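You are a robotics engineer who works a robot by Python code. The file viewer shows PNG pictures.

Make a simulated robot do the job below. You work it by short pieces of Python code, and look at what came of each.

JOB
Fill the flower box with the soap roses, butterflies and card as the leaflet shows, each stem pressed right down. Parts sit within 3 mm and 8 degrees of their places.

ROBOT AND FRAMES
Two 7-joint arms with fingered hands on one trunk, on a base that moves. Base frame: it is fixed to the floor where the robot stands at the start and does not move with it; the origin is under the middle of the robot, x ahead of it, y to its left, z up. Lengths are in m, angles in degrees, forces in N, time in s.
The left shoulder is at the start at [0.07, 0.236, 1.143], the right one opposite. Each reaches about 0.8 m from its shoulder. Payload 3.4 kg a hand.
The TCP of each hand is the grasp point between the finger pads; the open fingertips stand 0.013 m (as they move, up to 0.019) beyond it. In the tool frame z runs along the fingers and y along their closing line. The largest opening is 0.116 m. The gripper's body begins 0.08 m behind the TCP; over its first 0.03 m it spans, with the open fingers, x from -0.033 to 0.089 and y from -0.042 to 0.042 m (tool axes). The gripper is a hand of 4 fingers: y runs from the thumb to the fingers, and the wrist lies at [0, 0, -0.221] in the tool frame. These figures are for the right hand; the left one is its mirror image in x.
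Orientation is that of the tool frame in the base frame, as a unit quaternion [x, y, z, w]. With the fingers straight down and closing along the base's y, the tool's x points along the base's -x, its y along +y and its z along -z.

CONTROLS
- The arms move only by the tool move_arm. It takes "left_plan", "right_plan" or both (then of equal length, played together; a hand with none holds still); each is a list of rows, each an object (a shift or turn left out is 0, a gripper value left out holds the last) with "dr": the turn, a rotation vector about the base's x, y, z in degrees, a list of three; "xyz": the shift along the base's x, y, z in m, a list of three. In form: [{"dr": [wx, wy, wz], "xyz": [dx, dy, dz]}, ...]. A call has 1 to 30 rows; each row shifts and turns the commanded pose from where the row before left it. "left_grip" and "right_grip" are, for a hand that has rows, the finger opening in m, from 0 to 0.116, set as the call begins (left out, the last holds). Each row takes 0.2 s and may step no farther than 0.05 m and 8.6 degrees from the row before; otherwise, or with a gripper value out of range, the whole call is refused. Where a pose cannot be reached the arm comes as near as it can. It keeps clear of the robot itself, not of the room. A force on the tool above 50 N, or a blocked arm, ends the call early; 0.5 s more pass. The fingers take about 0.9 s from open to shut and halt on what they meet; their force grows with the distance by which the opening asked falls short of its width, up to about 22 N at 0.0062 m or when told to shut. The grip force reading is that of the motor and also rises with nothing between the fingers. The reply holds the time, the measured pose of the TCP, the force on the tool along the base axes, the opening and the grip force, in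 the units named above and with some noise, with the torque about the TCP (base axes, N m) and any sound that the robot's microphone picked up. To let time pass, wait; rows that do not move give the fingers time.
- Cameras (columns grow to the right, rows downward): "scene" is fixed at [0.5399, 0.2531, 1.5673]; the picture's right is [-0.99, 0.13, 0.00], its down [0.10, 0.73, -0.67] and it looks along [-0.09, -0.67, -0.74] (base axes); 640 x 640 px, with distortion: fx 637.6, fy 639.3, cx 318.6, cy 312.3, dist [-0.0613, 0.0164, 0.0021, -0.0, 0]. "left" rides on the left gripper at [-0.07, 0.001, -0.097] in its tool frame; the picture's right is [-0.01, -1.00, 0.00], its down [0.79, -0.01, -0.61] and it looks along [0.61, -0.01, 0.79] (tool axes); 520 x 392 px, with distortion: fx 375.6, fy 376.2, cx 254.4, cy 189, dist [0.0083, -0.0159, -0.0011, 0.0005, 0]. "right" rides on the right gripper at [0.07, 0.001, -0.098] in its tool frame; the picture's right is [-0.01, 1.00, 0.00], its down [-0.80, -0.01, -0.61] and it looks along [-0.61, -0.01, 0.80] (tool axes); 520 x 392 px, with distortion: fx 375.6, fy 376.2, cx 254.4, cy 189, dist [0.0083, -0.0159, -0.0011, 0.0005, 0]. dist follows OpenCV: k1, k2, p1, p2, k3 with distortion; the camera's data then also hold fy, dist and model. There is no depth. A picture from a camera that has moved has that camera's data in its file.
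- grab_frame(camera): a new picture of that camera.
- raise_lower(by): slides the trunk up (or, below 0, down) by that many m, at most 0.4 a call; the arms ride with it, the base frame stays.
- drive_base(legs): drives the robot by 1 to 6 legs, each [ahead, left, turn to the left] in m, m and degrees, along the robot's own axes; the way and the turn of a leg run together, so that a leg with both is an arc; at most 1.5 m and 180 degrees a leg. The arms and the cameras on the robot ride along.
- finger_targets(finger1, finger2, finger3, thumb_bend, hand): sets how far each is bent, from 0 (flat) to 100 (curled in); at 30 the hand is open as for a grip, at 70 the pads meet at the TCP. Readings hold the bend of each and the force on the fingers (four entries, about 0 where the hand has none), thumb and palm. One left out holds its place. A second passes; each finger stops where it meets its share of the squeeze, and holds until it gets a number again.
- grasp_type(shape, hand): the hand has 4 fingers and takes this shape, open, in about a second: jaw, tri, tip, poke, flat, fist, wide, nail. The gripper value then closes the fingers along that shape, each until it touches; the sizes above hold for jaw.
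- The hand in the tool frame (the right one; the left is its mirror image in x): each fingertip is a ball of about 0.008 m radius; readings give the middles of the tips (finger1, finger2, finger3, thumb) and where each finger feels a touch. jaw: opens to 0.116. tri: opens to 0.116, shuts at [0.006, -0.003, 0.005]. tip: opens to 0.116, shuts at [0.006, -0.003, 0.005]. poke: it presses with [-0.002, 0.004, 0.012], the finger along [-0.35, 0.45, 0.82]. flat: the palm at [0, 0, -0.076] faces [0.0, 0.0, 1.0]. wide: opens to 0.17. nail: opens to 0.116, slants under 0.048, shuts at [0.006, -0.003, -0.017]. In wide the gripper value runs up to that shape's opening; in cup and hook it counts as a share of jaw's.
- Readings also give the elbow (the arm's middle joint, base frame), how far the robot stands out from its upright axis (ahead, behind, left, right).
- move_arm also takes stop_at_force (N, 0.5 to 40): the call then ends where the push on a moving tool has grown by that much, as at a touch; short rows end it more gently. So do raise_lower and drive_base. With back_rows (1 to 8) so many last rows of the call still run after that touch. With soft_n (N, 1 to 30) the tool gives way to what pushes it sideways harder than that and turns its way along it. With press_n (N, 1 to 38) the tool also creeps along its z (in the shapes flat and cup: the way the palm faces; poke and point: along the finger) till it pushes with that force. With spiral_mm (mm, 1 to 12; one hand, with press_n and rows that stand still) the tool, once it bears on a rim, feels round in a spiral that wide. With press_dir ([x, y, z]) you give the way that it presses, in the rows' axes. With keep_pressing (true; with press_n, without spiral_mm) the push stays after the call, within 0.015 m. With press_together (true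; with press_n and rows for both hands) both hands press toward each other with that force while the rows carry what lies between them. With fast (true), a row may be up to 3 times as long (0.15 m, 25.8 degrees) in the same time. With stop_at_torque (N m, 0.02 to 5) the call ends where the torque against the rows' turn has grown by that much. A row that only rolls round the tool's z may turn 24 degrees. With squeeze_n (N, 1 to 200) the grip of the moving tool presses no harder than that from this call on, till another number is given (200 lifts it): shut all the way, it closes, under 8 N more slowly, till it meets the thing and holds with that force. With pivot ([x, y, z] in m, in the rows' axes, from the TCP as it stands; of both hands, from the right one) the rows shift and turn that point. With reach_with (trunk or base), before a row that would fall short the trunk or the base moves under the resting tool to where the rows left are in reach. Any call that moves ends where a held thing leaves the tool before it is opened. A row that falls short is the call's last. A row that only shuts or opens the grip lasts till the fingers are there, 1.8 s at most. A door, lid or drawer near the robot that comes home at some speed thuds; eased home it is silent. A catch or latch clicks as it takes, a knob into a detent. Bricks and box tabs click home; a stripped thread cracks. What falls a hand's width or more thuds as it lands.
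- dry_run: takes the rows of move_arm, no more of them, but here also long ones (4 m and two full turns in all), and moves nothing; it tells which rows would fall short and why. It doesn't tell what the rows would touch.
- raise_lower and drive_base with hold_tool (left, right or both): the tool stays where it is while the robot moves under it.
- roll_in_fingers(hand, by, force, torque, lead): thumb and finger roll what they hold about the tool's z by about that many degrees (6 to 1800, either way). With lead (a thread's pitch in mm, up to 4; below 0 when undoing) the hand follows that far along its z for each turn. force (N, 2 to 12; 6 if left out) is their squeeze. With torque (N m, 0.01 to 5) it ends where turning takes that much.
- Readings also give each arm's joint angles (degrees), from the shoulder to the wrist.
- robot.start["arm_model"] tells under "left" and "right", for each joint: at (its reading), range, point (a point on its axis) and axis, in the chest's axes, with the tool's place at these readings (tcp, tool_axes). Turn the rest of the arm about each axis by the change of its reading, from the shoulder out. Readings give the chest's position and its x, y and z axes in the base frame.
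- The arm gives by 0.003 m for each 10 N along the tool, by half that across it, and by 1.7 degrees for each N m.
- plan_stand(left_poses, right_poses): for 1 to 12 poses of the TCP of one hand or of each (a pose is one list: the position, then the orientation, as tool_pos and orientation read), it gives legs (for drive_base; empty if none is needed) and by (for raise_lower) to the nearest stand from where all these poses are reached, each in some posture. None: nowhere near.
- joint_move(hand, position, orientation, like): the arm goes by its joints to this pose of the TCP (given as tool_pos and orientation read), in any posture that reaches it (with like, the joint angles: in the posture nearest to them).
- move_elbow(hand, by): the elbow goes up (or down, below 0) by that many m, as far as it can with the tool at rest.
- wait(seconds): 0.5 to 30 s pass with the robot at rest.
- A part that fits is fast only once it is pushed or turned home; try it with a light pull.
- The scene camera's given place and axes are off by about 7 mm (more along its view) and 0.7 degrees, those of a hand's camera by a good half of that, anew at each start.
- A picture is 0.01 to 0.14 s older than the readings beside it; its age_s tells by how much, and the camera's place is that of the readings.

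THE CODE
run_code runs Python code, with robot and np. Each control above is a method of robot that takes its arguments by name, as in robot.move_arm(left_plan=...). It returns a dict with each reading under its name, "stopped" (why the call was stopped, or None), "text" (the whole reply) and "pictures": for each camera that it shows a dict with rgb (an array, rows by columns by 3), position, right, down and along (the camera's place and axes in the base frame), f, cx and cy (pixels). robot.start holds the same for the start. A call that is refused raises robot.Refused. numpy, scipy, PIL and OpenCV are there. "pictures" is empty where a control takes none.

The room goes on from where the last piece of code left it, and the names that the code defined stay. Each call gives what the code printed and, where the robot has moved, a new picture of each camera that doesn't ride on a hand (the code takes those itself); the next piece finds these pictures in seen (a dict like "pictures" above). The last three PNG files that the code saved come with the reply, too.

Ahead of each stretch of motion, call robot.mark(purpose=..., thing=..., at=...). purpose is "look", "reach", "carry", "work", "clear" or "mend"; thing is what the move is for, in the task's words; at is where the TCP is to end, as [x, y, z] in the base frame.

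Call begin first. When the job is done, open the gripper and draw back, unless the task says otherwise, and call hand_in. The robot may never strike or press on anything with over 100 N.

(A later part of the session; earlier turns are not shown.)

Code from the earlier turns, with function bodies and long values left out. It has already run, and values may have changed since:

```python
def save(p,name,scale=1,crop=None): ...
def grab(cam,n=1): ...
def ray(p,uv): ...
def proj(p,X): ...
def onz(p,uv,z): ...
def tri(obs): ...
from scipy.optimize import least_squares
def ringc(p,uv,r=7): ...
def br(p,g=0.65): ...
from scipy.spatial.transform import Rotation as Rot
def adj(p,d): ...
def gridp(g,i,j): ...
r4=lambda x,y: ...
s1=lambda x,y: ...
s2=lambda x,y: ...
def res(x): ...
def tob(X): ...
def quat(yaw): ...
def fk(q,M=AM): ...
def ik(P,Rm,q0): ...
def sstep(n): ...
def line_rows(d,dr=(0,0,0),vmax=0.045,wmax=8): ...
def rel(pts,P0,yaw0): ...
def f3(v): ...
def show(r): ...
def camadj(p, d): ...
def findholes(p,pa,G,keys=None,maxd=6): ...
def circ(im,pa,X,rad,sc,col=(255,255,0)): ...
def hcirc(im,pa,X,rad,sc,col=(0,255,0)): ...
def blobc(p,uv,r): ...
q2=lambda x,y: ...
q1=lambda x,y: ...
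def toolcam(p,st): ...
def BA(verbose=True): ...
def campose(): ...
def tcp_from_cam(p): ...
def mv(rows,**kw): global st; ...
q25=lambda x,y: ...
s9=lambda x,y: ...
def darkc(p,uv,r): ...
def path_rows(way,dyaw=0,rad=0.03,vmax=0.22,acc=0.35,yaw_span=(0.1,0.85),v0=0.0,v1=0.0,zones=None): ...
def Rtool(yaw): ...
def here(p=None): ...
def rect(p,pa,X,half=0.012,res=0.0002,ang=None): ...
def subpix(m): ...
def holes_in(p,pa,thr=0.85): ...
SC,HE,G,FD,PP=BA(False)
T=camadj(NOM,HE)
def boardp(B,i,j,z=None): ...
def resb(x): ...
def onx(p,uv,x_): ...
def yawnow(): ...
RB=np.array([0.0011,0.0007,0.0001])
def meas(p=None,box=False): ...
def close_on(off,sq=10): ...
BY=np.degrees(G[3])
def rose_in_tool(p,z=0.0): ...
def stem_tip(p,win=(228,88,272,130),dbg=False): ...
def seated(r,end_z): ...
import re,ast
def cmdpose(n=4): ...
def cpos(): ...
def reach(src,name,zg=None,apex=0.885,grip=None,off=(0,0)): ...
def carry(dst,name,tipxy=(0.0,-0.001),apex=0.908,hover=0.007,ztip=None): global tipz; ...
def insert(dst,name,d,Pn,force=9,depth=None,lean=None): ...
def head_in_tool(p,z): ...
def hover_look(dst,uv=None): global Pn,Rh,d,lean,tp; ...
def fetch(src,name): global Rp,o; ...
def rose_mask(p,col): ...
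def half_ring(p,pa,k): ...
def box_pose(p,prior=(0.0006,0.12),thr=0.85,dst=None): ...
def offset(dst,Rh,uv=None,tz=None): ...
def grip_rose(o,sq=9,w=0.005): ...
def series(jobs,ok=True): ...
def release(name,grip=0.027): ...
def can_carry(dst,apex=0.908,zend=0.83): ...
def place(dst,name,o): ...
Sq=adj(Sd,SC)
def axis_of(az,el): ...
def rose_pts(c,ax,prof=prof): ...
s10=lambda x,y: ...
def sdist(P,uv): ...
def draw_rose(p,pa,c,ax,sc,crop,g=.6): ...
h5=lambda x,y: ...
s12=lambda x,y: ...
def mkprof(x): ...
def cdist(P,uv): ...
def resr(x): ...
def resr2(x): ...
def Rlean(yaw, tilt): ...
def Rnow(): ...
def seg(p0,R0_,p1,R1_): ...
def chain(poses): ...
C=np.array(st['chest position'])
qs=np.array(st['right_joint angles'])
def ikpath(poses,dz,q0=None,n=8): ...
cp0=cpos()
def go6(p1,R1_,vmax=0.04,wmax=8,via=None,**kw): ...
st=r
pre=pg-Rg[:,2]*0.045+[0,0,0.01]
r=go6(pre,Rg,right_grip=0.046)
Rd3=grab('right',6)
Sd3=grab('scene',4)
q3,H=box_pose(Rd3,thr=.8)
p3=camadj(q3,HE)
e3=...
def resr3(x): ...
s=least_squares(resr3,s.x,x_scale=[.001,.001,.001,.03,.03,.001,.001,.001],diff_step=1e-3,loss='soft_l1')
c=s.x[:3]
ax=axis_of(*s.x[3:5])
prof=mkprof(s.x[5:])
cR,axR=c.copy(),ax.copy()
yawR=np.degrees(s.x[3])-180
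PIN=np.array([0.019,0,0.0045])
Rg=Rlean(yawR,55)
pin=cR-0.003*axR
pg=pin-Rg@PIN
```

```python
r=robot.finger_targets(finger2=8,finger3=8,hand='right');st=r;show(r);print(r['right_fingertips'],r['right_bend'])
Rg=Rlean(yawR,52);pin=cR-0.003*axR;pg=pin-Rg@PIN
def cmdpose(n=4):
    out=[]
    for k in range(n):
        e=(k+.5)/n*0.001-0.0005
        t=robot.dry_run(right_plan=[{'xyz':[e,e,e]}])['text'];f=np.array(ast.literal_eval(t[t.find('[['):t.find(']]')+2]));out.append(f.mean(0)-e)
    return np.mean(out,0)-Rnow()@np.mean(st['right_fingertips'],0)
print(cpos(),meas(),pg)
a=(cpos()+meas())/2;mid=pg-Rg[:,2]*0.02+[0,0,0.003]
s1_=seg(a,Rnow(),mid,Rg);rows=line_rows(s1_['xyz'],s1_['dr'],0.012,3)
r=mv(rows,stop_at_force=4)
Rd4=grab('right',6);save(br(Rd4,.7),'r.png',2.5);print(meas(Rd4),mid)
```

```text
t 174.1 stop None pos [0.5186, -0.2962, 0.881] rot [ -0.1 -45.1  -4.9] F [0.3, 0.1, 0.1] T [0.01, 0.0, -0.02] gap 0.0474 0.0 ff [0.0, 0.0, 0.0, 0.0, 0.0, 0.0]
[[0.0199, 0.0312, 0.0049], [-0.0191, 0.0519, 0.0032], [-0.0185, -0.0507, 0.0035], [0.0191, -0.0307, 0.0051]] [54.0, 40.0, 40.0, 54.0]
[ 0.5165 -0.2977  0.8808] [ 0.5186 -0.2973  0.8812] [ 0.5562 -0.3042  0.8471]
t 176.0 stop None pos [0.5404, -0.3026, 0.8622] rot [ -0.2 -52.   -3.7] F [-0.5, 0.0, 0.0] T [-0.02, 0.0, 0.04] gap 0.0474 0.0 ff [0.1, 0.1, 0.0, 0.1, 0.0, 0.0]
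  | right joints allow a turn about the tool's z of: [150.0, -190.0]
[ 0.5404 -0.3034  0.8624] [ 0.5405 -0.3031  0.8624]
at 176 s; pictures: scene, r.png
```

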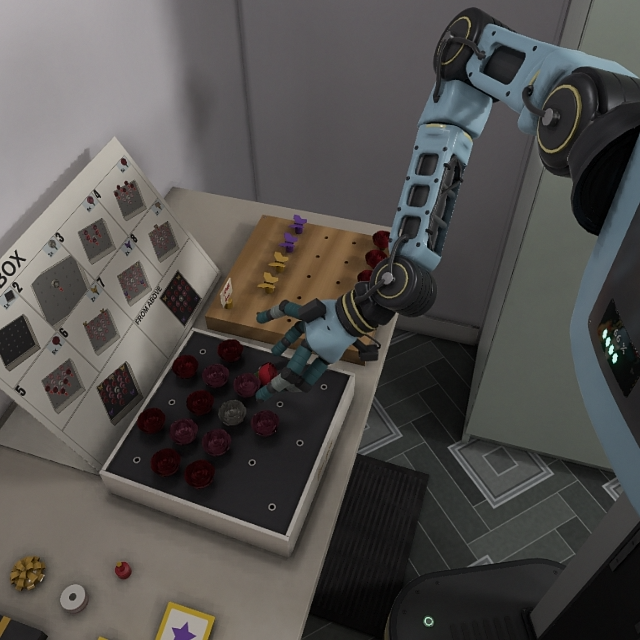

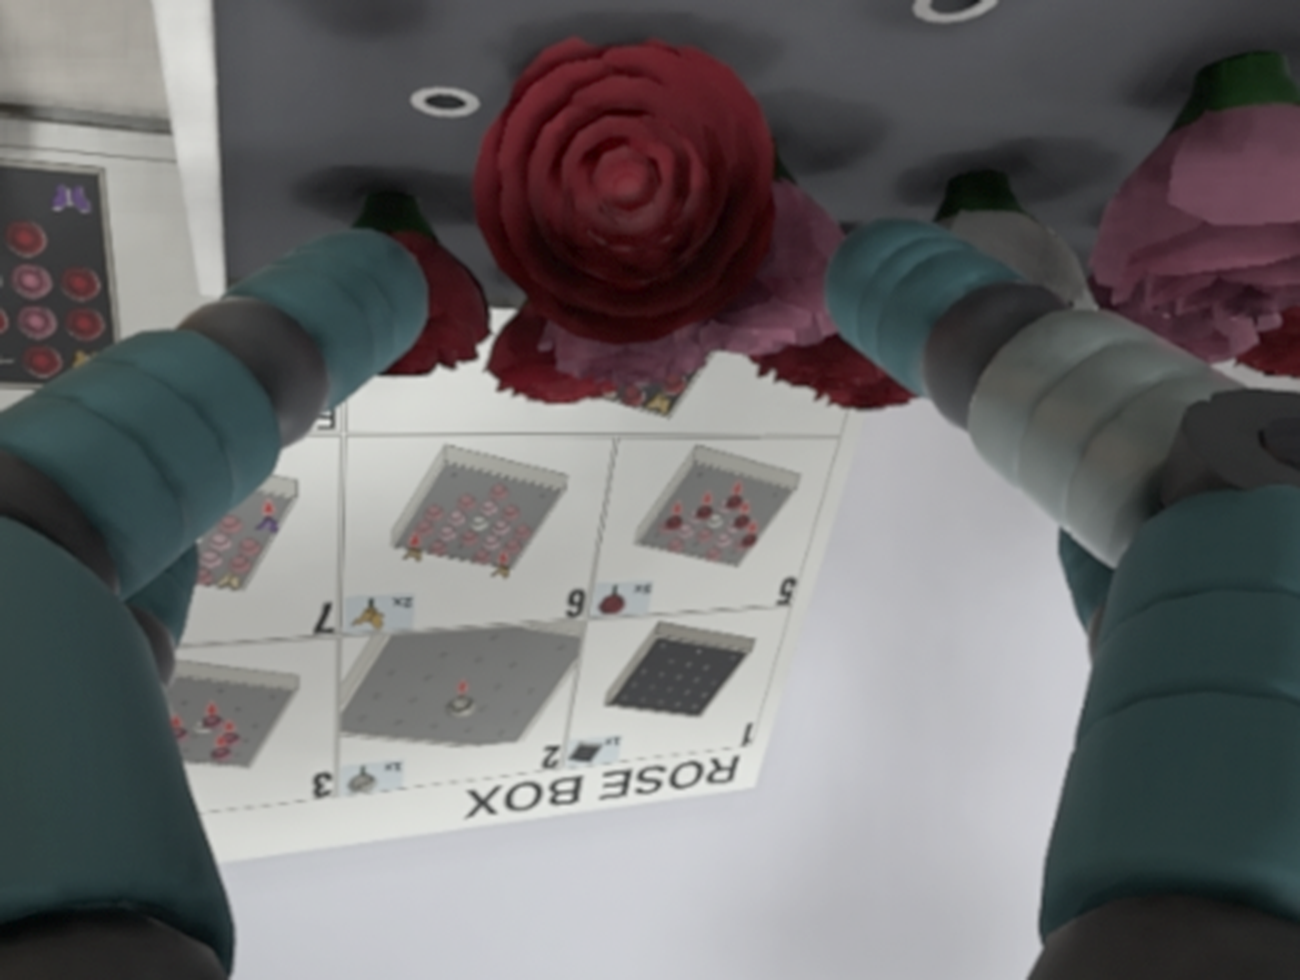

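```python
print(st['right_bend'])
p4=camadj(Rd4,HE);print('pred',proj(p4,cR+0.004*axR)*2.5,proj(p4,cR+0.0135*axR)*2.5)
a=meas(Rd4);dd=pg-a
r=mv([{'xyz':f3(dd*f)} for f in (.25,.3,.25,.14,.06)],stop_at_force=3,squeeze_n=16)
Rd5=grab('right',4);save(br(Rd5,.7),'r.png',2);print(meas(Rd5),pg)
if not r['stopped']:
    r=robot.finger_targets(finger1=72,thumb_bend=72,hand='right');st=r;show(r);print(r['right_fingertips'],r['right_bend'],r.get('right_touch'))
    Rd6=grab('right',4);save(br(Rd6,.7),'r2.png',2);Sd6=grab('scene',4);save(br(Sd6,.6),'s.png',6,(220,290,400,430))
```

```text
[54.0, 29.0, 28.0, 54.0]
pred [627.0031 187.964 ] [626.7311 171.4923]
t 177.8 stop None pos [0.5568, -0.3017, 0.8482] rot [ -0.2 -52.   -3.7] F [-0.3, 0.5, 0.0] T [0.05, -0.04, 0.0] gap 0.0474 0.1 ff [0.0, 0.1, 0.0, 0.1, 0.0, 0.0]
  | right joints allow a turn about the tool's z of: [160.0, -200.0]
[ 0.5561 -0.3028  0.8479] [ 0.5562 -0.3042  0.8471]
t 179.2 stop None pos [0.556, -0.3053, 0.8484] rot [ -0.5 -52.   -3.5] F [-1.8, -2.7, 1.0] T [-0.07, 0.07, 0.01] gap 0.0293 7.6 ff [6.1, 0.0, 0.0, 0.0, 9.5, 0.1]
[[0.019, 0.0262, 0.006], [-0.0184, 0.0855, -0.0063], [-0.0192, -0.0862, -0.0058], [0.0188, -0.018, 0.0068]] [57.0, 8.0, 7.0, 66.0] [[0.02, 0.0204, 0.0055], None, None, [0.0183, -0.0138, 0.0066]]
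at 179 s; pictures: scene, r.png, r2.png, s.png
```

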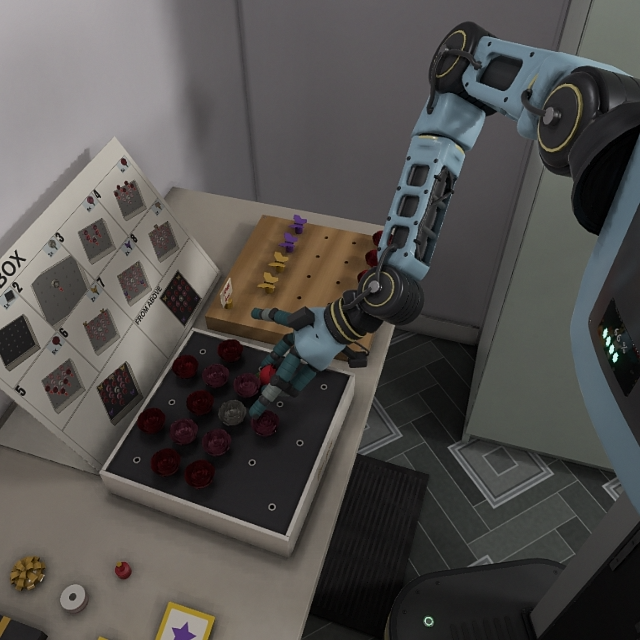

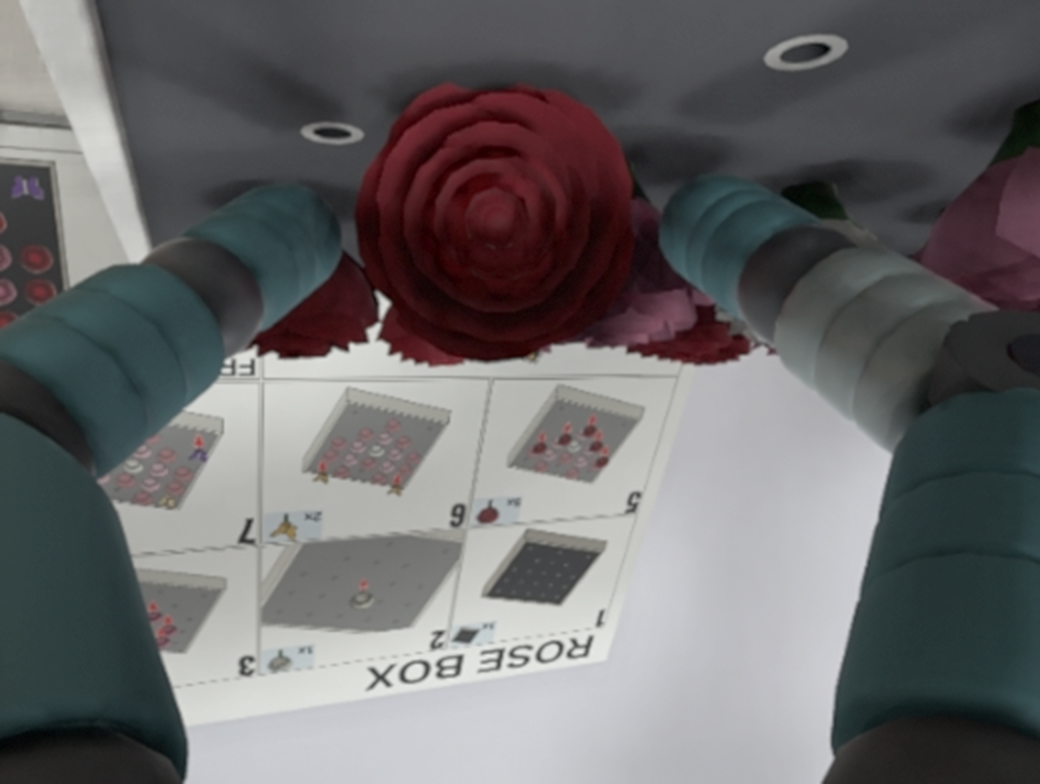

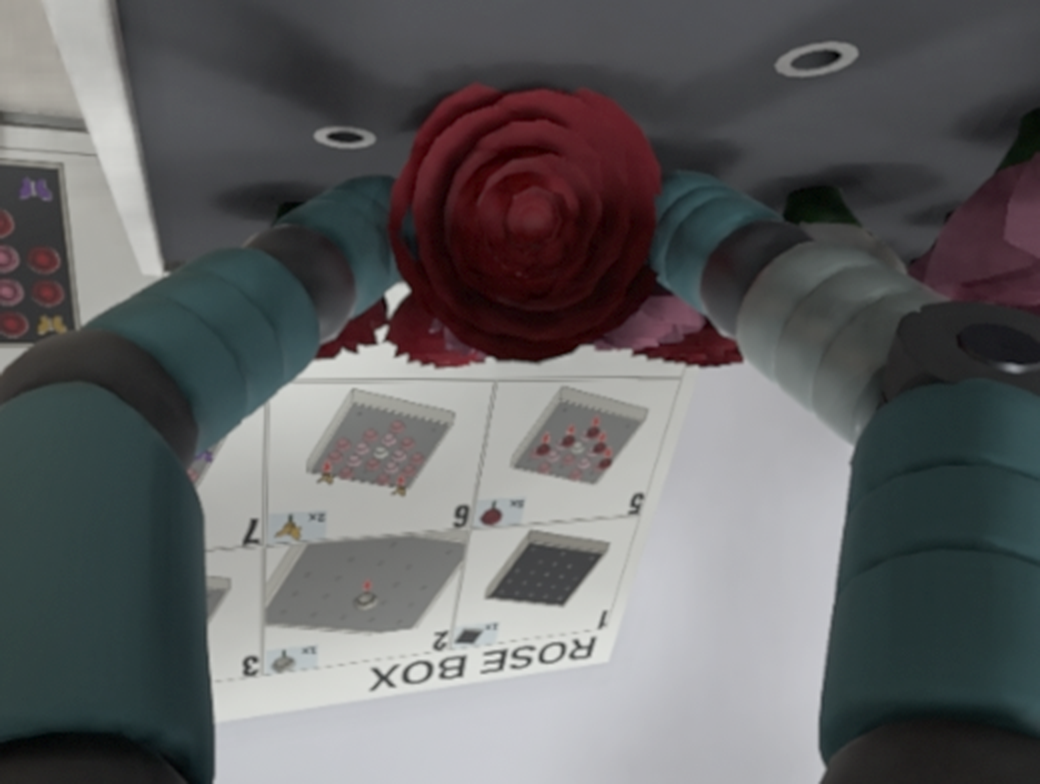

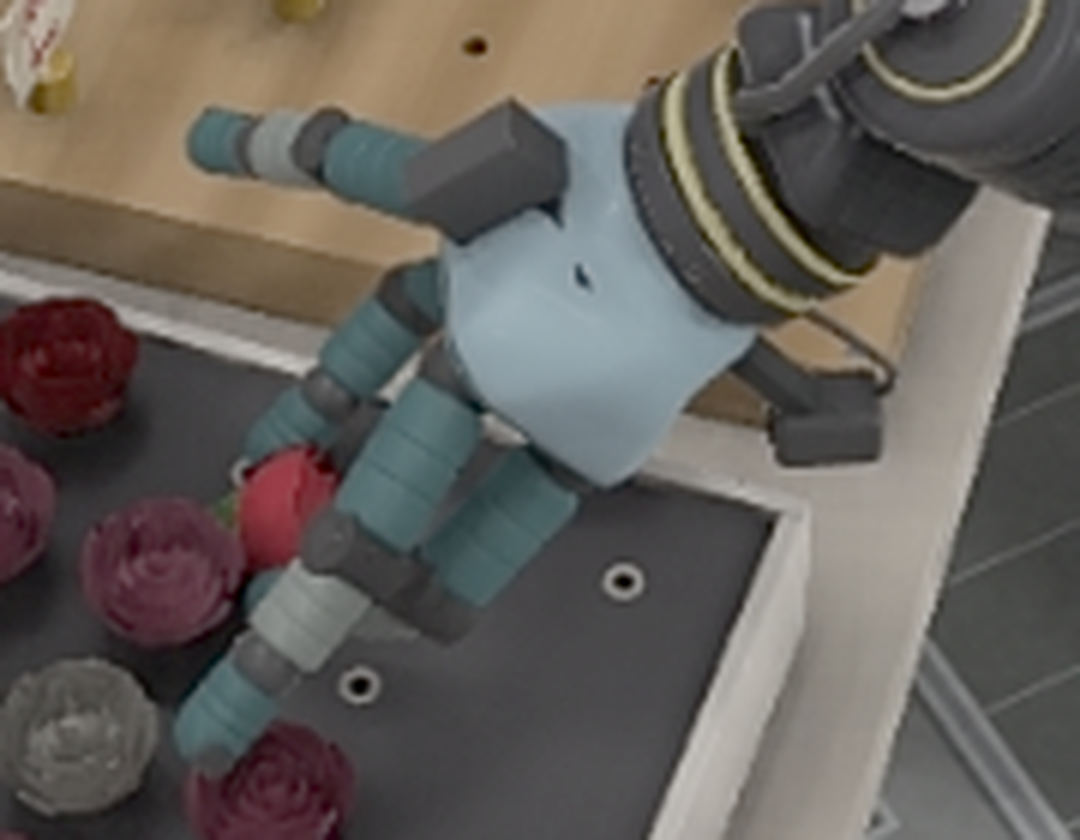

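```python
robot.mark(purpose='mend',thing='fallen red soap rose 7: lift it and turn it upright',at=[0.55,-0.31,0.895])
ny=Rnow()[:,1]
r=mv([{'xyz':f3(-0.003*ny+0.002*axR+[0,0,0.001])},{'xyz':f3(-0.003*ny+0.002*axR+[0,0,0.006])},{'xyz':[0,0,0.012]},{'xyz':[0,0,0.016]},{'xyz':[0,0,0.010]},{'xyz':[0,0,0.003]}])
print(r['right_fingertips'],r['right_bend'],r.get('right_touch'))
Rd7=grab('right',6);save(br(Rd7,.7),'r.png',2.5);Sd7=grab('scene',10);save(br(Sd7,.6),'s.png',12,(215,315,305,395))
```

```text
t 180.7 stop None pos [0.5525, -0.3087, 0.895] rot [ -0.3 -52.1  -3.6] F [-0.2, -0.1, -0.6] T [0.0, 0.01, 0.0] gap 0.0293 7.0 ff [6.9, 0.1, 0.0, 0.0, 7.3, 0.0]
  | right joints allow a turn about the tool's z of: [150.0, -190.0]
[[0.0192, 0.0271, 0.006], [-0.0184, 0.0855, -0.0063], [-0.0192, -0.0862, -0.0058], [0.019, -0.0175, 0.0066]] [56.0, 8.0, 7.0, 66.0] [[0.019, 0.0222, 0.0058], None, None, [0.0184, -0.0118, 0.0059]]
at 181 s; pictures: scene, r.png, s.png
```

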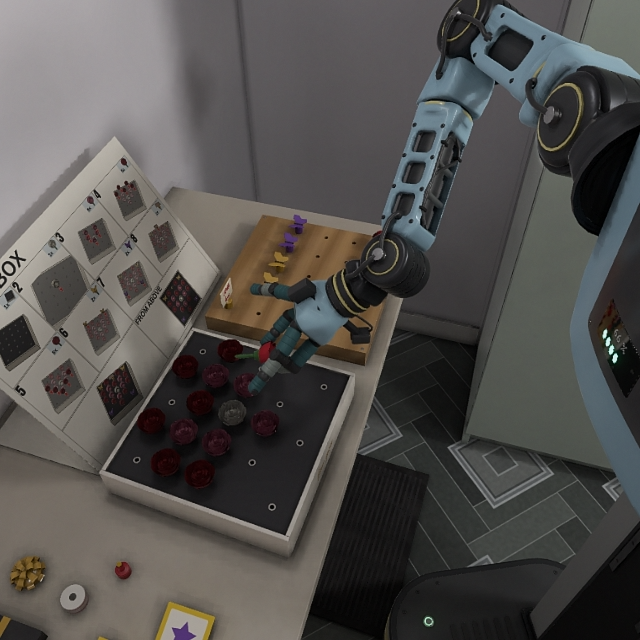

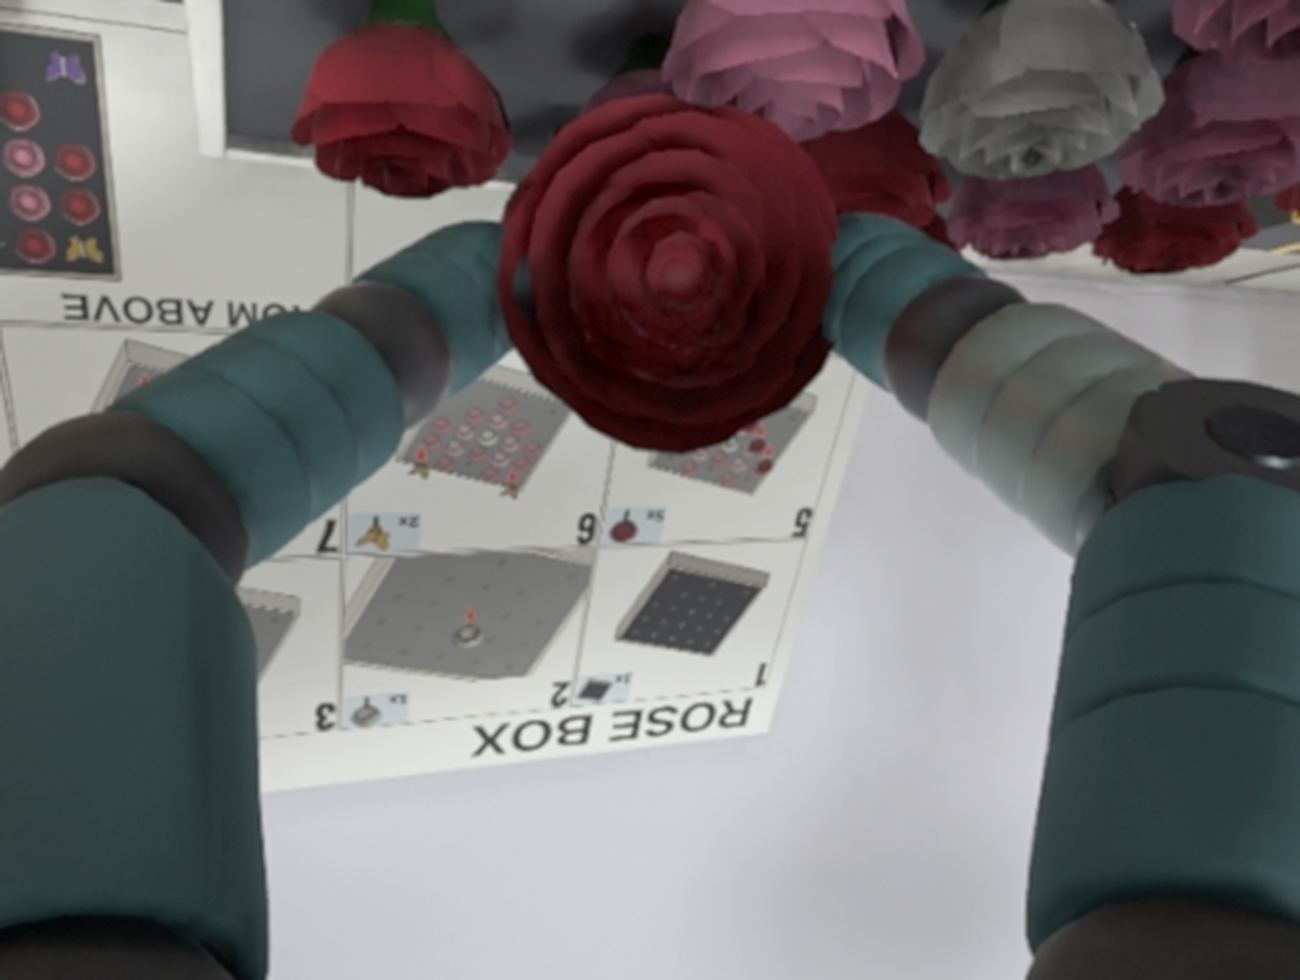

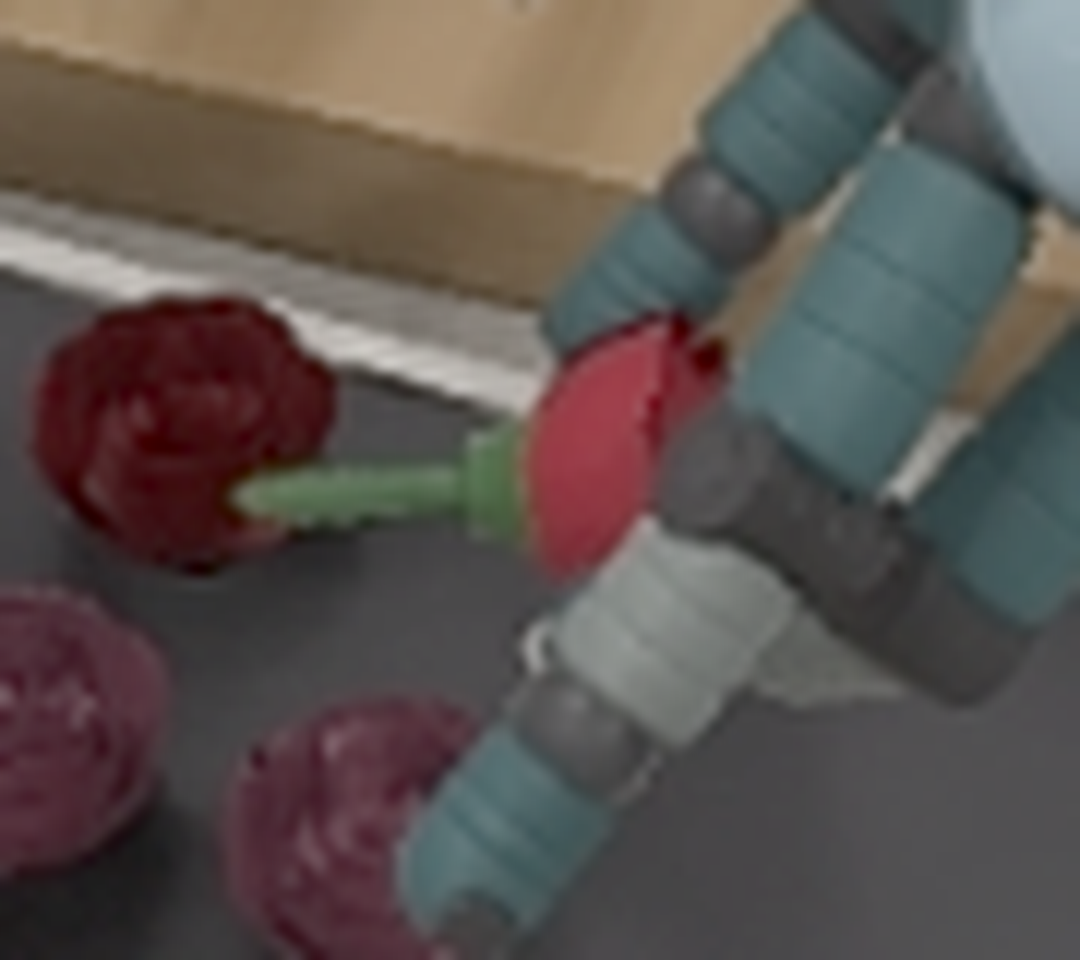

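```python
def toolpose(p):
    a,Rt=tcp_from_cam(p);Rt=Rot.from_matrix([Rt,Rnow()]).mean().as_matrix();return (2*a+np.array(st['right_tool_pos'])-RB)/3,Rt
P7,R7_=toolpose(Rd7)
t12=lambda x,y:np.array([215+x/12-.5,315+y/12-.5])
e7=np.array([q25(*p) for p in [(499,255),(505,205),(540,155),(585,112),(640,93),(700,103),(770,120),(820,165),(838,220),(830,345),(795,392),(740,435),(680,451),(620,443),(560,400),(515,340)]])
SOBS=[(P7,R7_,{0.0:t12(228,497),0.029:t12(468,484)})]
def fitheld(x0):
    def f(x):
        ax=np.array([np.sin(x[3])*np.cos(x[4]),np.sin(x[4]),-np.cos(x[3])*np.cos(x[4])]);c=x[:3]
        o=[sdist(proj(T,rose_pts(c,ax)),e7)/2.0,(proj(T,c+0.013*ax)-q25(678,268))/1.5,(c-0.003*ax-[0.019,0.0048,0.006])/[.002,.0008,.002]]
        for k,(P_,R_,ob) in enumerate(SOBS):
            sh=x[5+2*k:7+2*k];o.append(sh/0.5)
            for s_,uv in ob.items(): o.append((proj(Sq,P_+R_@(c+(s_-0.047)*ax))+sh-uv)/0.3)
        return np.concatenate(o)
    sol=least_squares(f,np.r_[x0,np.zeros(2*len(SOBS))],x_scale=[.001]*3+[.02]*2+[.5]*(2*len(SOBS)),diff_step=None,jac='3-point',loss='soft_l1',method='trf',) if False else None
    sc=np.array([.001]*3+[.02]*2+[.5]*(2*len(SOBS)));xx=np.r_[x0,np.zeros(2*len(SOBS))]
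    jac=lambda y:np.stack([(f(xx+(y+e*.1)*sc)-f(xx+(y-e*.1)*sc))/.2 for e in np.eye(len(y))],1)
    sol=least_squares(lambda y:f(xx+y*sc),np.zeros(len(xx)),jac=jac,loss='soft_l1');x=xx+sol.x*sc
    ax=np.array([np.sin(x[3])*np.cos(x[4]),np.sin(x[4]),-np.cos(x[3])*np.cos(x[4])])
    sd=np.sqrt(np.diag(np.linalg.inv(sol.jac.T@sol.jac)))*sc
    print('cost',sol.cost,'c',x[:3],'ang',np.degrees(x[3:5]),'sd',sd[:3],np.degrees(sd[3:5]),'shift',x[5:]);return x[:5],x[:3],ax
xh,ch,axh=fitheld(np.array([0.021,0.005,0.004,np.radians(32),0.02]))
def upright(yw,ax_tool):
    R0_=Rlean(yw,-np.degrees(np.arctan2(ax_tool[0],-ax_tool[2])));v=R0_@ax_tool
    return Rot.from_rotvec(np.cross(v,[0,0,1.])/max(1e-9,np.linalg.norm(np.cross(v,[0,0,1.])))*np.arccos(np.clip(v[2],-1,1))).as_matrix()@R0_
print(Rlean(0,-30)@np.array([np.sin(.5236),0,-np.cos(.5236)]))
for dst,yw in (((2,4),BY-120),((2,4),BY-45),((4,2),BY-45),((4,2),BY-20),((4,2),BY),((3,3),BY-45)):
    Ri=upright(yw,axh);h=gridp(G,*dst)-Ri@(ch-0.047*axh)
    print(dst,yw-BY,robot.dry_run(right_plan=chain([(h+[0,0,.045],Ri),(h-[0,0,.03],Ri)]))['text'].split('\n')[0],[tob(h-[0,0,.029]+Ri@np.array(t)) for t in st['right_fingertips']])
```

```text
cost 11.337064875165023 c [0.0218 0.0049 0.0018] ang [31.0132  4.3465] sd [0.0005 0.0002 0.0009] [2.1806 1.8842] shift [-2.4537 -0.1777]
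[-0.  0.  1.]
(2, 4) -120.00000000000001 every row is in reach [array([ 0.0194, -0.1094,  0.8273]), array([ 0.0512, -0.1723,  0.8229]), array([-0.0973, -0.087 ,  0.8091]), array([-0.019 , -0.0871,  0.8233])]
(2, 4) -45.0 every row is in reach [array([ 0.0159, -0.0823,  0.8273]), array([ 0.0848, -0.0679,  0.8229]), array([-0.0359, -0.1892,  0.8091]), array([-0.0156, -0.1136,  0.8233])]
(4, 2) -45.0 every row is in reach [array([-0.0822,  0.0159,  0.8273]), array([-0.0133,  0.0302,  0.8229]), array([-0.134 , -0.0911,  0.8091]), array([-0.1137, -0.0155,  0.8233])]
(4, 2) -20.0 every row is in reach [array([-0.0904,  0.0211,  0.8273]), array([-0.034 ,  0.0633,  0.8229]), array([-0.0922, -0.0977,  0.8091]), array([-0.1057, -0.0206,  0.8233])]
(4, 2) 0.0 every row is in reach [array([-0.0981,  0.0225,  0.8273]), array([-0.0595,  0.0814,  0.8229]), array([-0.0591, -0.0898,  0.8091]), array([-0.0982, -0.022 ,  0.8233])]
(3, 3) -45.0 every row is in reach [array([-0.0331, -0.0332,  0.8273]), array([ 0.0358, -0.0188,  0.8229]), array([-0.0849, -0.1402,  0.8091]), array([-0.0647, -0.0645,  0.8233])]
at 181 s; pictures: scene
```

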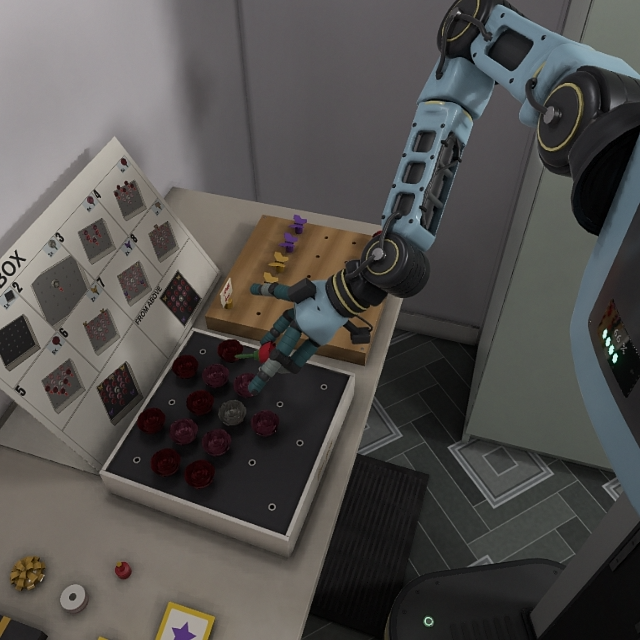

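```python
def rows6(way,R1_,pt,n,span=(0.1,0.8),rad=0.03):
    # way: path of the tool-fixed point pt
    R0_=Rnow();rr=path_rows(way,rad=rad,vmax=0.1);W=way[0]+np.cumsum([[0,0,0]]+[q['xyz'] for q in rr],0)
    u=np.linspace(0,1,n+1);W=np.stack([np.interp(u,np.linspace(0,1,len(W)),W[:,k]) for k in range(3)],1)
    v=np.clip((u-span[0])/(span[1]-span[0]),0,1);v=0.5*v+0.5*v*v*(3-2*v);rv=Rot.from_matrix(R1_@R0_.T).as_rotvec()
    Rs=[Rot.from_rotvec(rv*k).as_matrix()@R0_ for k in v];Ps=[w-R@pt for w,R in zip(W,Rs)]
    return [seg(Ps[i],Rs[i],Ps[i+1],Rs[i+1]) for i in range(n)],Ps,Rs
ch=ch-0.003*axh
Ri=upright(BY-8,axh);h=gridp(G,4,2);a=cpos()+Rnow()@ch;e=h+[0,0,0.047+0.012]
rows,Ps,Rs=rows6([a,np.r_[a[:2],0.91],np.r_[e[:2],0.91],e],Ri,ch,20,span=(0.08,0.85))
print(max(np.linalg.norm(q['dr']) for q in rows),max(np.linalg.norm(q['xyz']) for q in rows))
print('lowest',[round(min((p+R@np.array(t))[2] for t in list(st['right_fingertips'])+[ch-0.047*axh,(0.089,0,-0.09)]),3) for p,R in zip(Ps,Rs)])
t=robot.dry_run(right_plan=rows)['text'].split('\n')[0];print(t)
if 'every row' in t:
    robot.mark(purpose='mend',thing='fallen red soap rose 7: carry it upright to its hole',at=f3(Ps[-1]))
    r=mv(rows);print(r['right_fingertips'],r['right_joint angles'])
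    Rd8=grab('right',6);save(br(Rd8,.7),'r.png',2.5);Sd8=grab('scene',10);save(br(Sd8,.6),'s.png',12,(250,385,340,465))
```

```text
7.036800115977128 0.010155786050409645
lowest [np.float64(0.871), np.float64(0.874), np.float64(0.877), np.float64(0.882), np.float64(0.887), np.float64(0.888), np.float64(0.888), np.float64(0.884), np.float64(0.88), np.float64(0.876), np.float64(0.873), np.float64(0.869), np.float64(0.867), np.float64(0.864), np.float64(0.862), np.float64(0.855), np.float64(0.849), np.float64(0.84), np.float64(0.832), np.float64(0.828), np.float64(0.824)]
every row is in reach
t 185.1 stop None pos [0.5262, -0.2115, 0.8638] rot [  4.7  30.9 -32.7] F [-0.3, 0.0, 0.1] T [-0.02, -0.02, 0.01] gap 0.0289 7.1 ff [6.8, 0.1, 0.0, 0.0, 7.0, 0.0]
  | right joints allow a turn about the tool's z of: [200.0, -140.0]
[[0.0192, 0.0271, 0.006], [-0.0184, 0.0855, -0.0063], [-0.0192, -0.0862, -0.0058], [0.019, -0.0169, 0.0058]] [39.0, 53.3, -58.4, 90.6, 91.3, -88.5, -27.7]
at 185 s; pictures: scene, r.png, s.png
```

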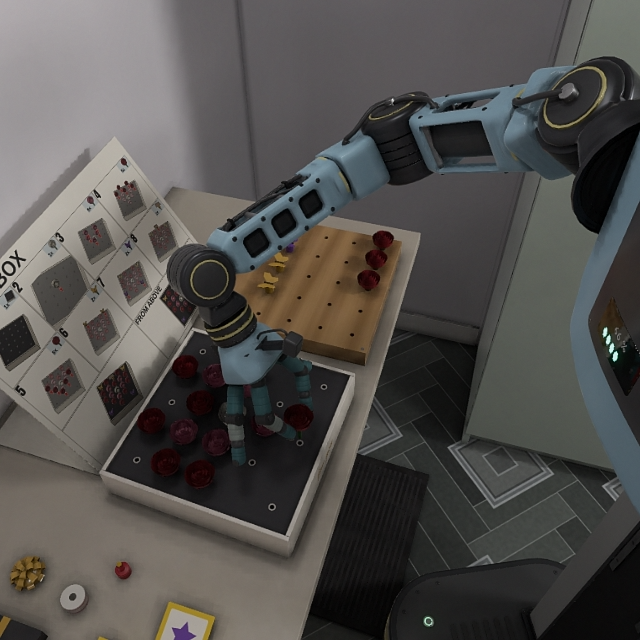

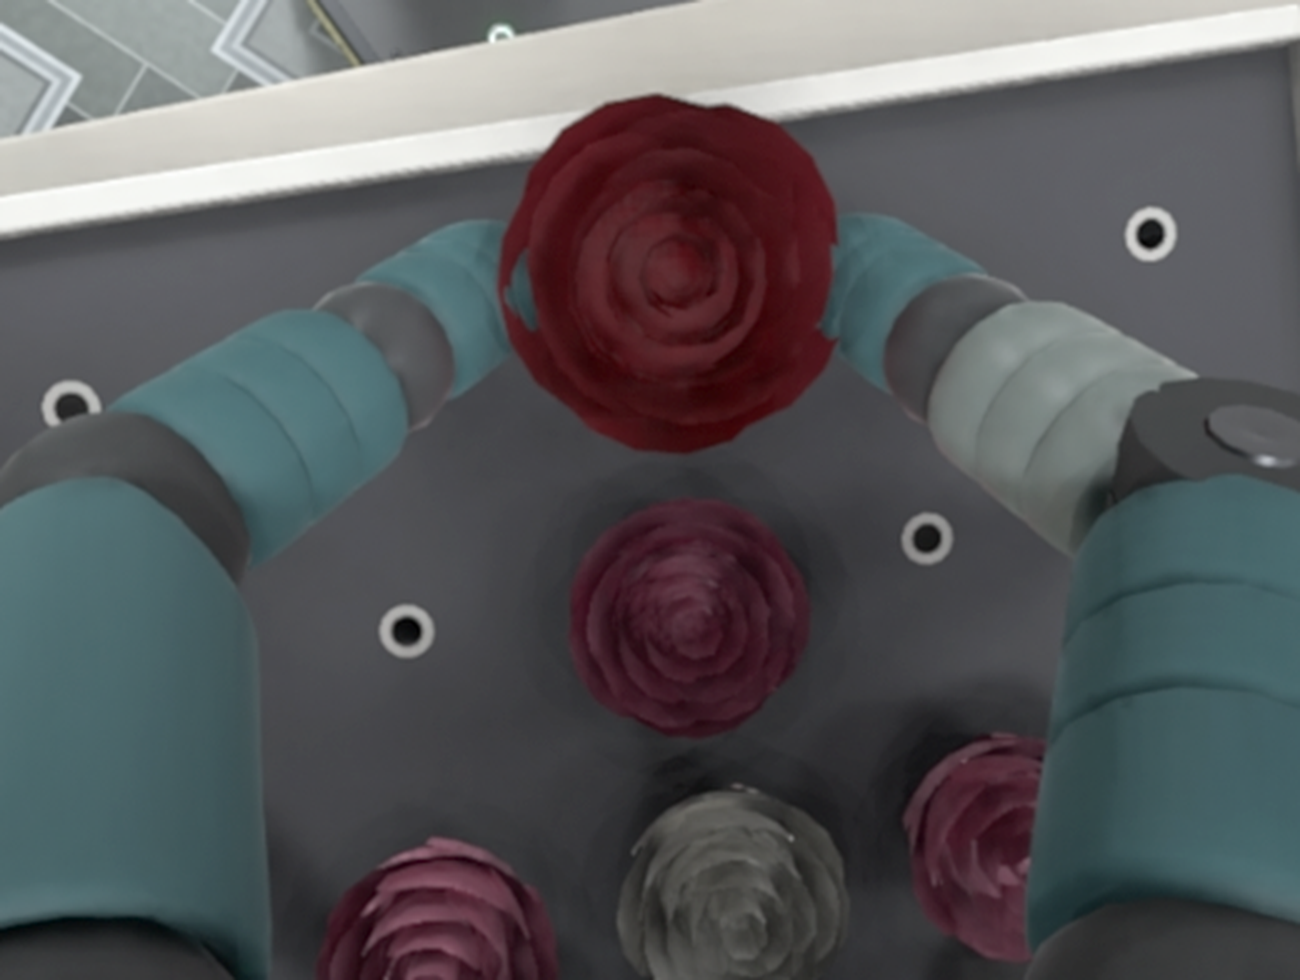

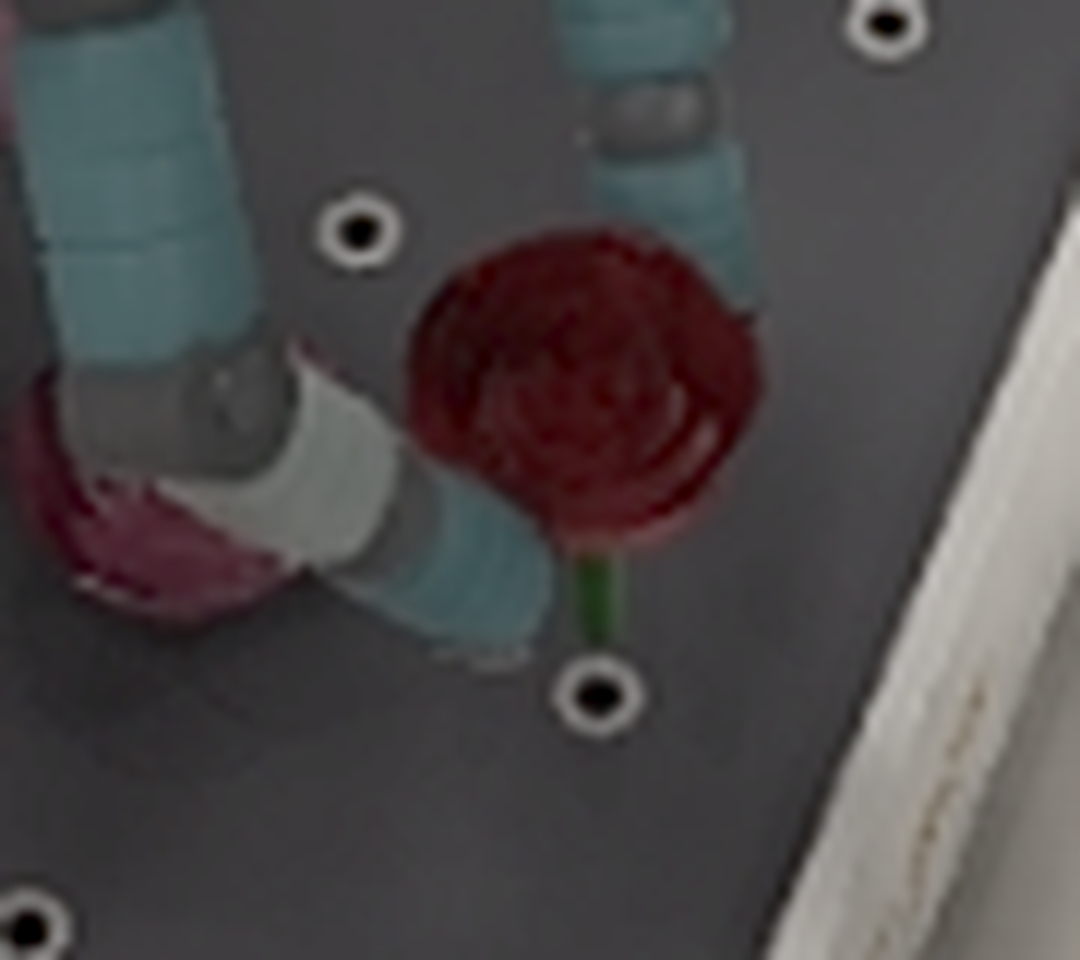

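```python
q8,H=box_pose(Rd8,prior=(0.001,0.2));print(list(H));P8,R8_=tcp_from_cam(q8);print(P8,tcp_from_cam(Rd8)[0])
u12=lambda x,y:np.array([250+x/12-.5,385+y/12-.5])
print('hole resid',proj(Sq,gridp(G,4,2))-ringc(Sd8,u12(598,695),5),proj(Sq,gridp(G,3,3))-ringc(Sd8,u12(360,231),5))
Sq8=adj(Sd8,SC)
e8=np.array([q25(*p) for p in [(499,265),(515,205),(540,155),(590,112),(655,95),(720,105),(780,125),(825,180),(838,235),(830,350),(795,400),(740,436),(680,453),(620,445),(560,408),(512,340)]])
rim8=np.array([u12(*p) for p in [(408,375),(430,310),(490,255),(570,228),(650,238),(755,335),(763,380)]])
def fitheld2(x0):
    def f(x):
        ax=np.array([np.sin(x[3])*np.cos(x[4]),np.sin(x[4]),-np.cos(x[3])*np.cos(x[4])]);c=x[:3];pf=mkprof([0.019,x[5],0.0095]);W=rose_pts(c,ax,pf)
        P7b=P7+x[6:9];P8b=P8+x[9:12]
        o=[sdist(proj(T,W),e8)/2.0,(proj(T,c+0.0135*ax)-q25(678,268))/2.0,[(x[5]-.0192)/.0005],x[6:9]/.001,x[9:12]/.0004,
           (proj(Sq,P7b+R7_@(c-0.047*ax))-t12(228,497))/.3,(proj(Sq,P7b+R7_@(c+(0.029-0.047)*ax))-t12(468,484))/[.6,.3],
           (proj(Sq,P8b+R8_@(c-0.047*ax))-u12(601,650))/[.2,.5],[(proj(Sq,P8b+R8_@(c-0.032*ax))-u12(595,560))[0]/.2],sdist(proj(Sq,P8b+W@R8_.T),rim8)/.5]
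        return np.concatenate(o)
    sc=np.array([.001]*3+[.02]*2+[.0005]+[.001]*6);xx=np.r_[x0,0.0192,np.zeros(6)]
    jac=lambda y:np.stack([(f(xx+(y+e*.1)*sc)-f(xx+(y-e*.1)*sc))/.2 for e in np.eye(len(y))],1)
    sol=least_squares(lambda y:f(xx+y*sc),np.zeros(len(xx)),jac=jac,loss='soft_l1');x=xx+sol.x*sc
    ax=np.array([np.sin(x[3])*np.cos(x[4]),np.sin(x[4]),-np.cos(x[3])*np.cos(x[4])]);sd=np.sqrt(np.diag(np.linalg.inv(sol.jac.T@sol.jac)))*sc
    print('cost',sol.cost,'c',x[:3],'ang',np.degrees(x[3:5]),'sd',sd[:3],np.degrees(sd[3:5]),'rest',x[5:]);print(sol.fun.round(1));return x,x[:3],ax
xh2,ch2,axh2=fitheld2(np.r_[ch,xh[3:5]])
P8b=P8+xh2[9:12];tipw=P8b+R8_@(ch2-0.047*axh2);print('axis',R8_@axh2,'tip-hole',tipw-gridp(G,4,2),'head-hole',P8b+R8_@ch2-gridp(G,4,2))
for z in (0.006,0.008,0.010,0.012): print(z,onz(Sq,u12(601,650),G[2]+z)-gridp(G,4,2))
```

```text
[(3, 3), (3, 1), (4, 0)]
[ 0.5248 -0.2115  0.8649] [ 0.5251 -0.2114  0.8645]
hole resid [-0.0985  0.0758] [-0.1631 -0.0771]
cost 7.927454287905883 c [0.021  0.0051 0.003 ] ang [30.6947  4.3749] sd [0.0006 0.0002 0.0011] [0.6528 1.0552] rest [ 0.0194  0.002  -0.0006  0.0005 -0.0002 -0.0002  0.0001]
[ 0.4  0.9 -0.  -0.5 -0.   0.6 -1.4 -0.9  0.7 -0.2 -0.1  0.2 -0.3 -0.2
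  0.3  0.4  1.3 -0.1  0.4  2.  -0.6  0.5 -0.4 -0.4  0.3  0.1  0.8  0.6
 -0.4 -0.2 -2.1  0.2  0.9  0.1 -0.6 -1.2 -0.9 -0.   0.3]
axis [0.0069 0.0021 1.    ] tip-hole [-0.0005  0.0011  0.0141] head-hole [-0.0002  0.0012  0.0611]
0.006 [-0.0006 -0.0022  0.006 ]
0.008 [-0.0006 -0.001   0.008 ]
0.01 [-0.0005  0.0002  0.01  ]
0.012 [-0.0004  0.0014  0.012 ]
at 185 s; pictures: none, as the robot has not moved
```

```python
print([ (P8+R8_@np.array(t))[2].round(4) for t in st['right_fingertips']])
robot.mark(purpose='mend',thing='red soap rose 7: stem into the front hole',at=f3(P8+[0.0005,-0.0015,-0.042]))
r=mv([{'xyz':[0.0005,-0.0015,-0.005]}]+[{'xyz':[0,0,-0.005]}]*5,stop_at_force=3)
print(r['right_fingertips'],r.get('right_touch'))
Rd9=grab('right',4);save(br(Rd9,.7),'r.png',2);Sd9=grab('scene',6);save(br(Sd9,.6),'s.png',10,(230,385,340,485))
P9,R9_=tcp_from_cam(box_pose(Rd9,prior=(0.001,0.2))[0]);print(P9-P8,P9+R9_@(ch2-0.047*axh2)-gridp(G,4,2))
```

```text
[np.float64(0.8715), np.float64(0.8669), np.float64(0.8539), np.float64(0.8685)]
t 186.8 stop None pos [0.5262, -0.2129, 0.833] rot [  4.9  30.8 -32.7] F [0.4, 1.0, -0.6] T [0.0, -0.01, 0.01] gap 0.0289 7.3 ff [6.9, 0.1, 0.0, 0.1, 7.0, 0.0]
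  | right joints allow a turn about the tool's z of: [200.0, -140.0]
[[0.0192, 0.0271, 0.006], [-0.0184, 0.0855, -0.0063], [-0.0192, -0.0862, -0.0058], [0.019, -0.0169, 0.0058]] [[0.02, 0.0226, 0.0065], None, None, [0.0178, -0.011, 0.0065]]
[ 0.0007 -0.002  -0.0314] [ 0.0004 -0.0008 -0.0174]
at 187 s; pictures: scene, r.png, s.png
```

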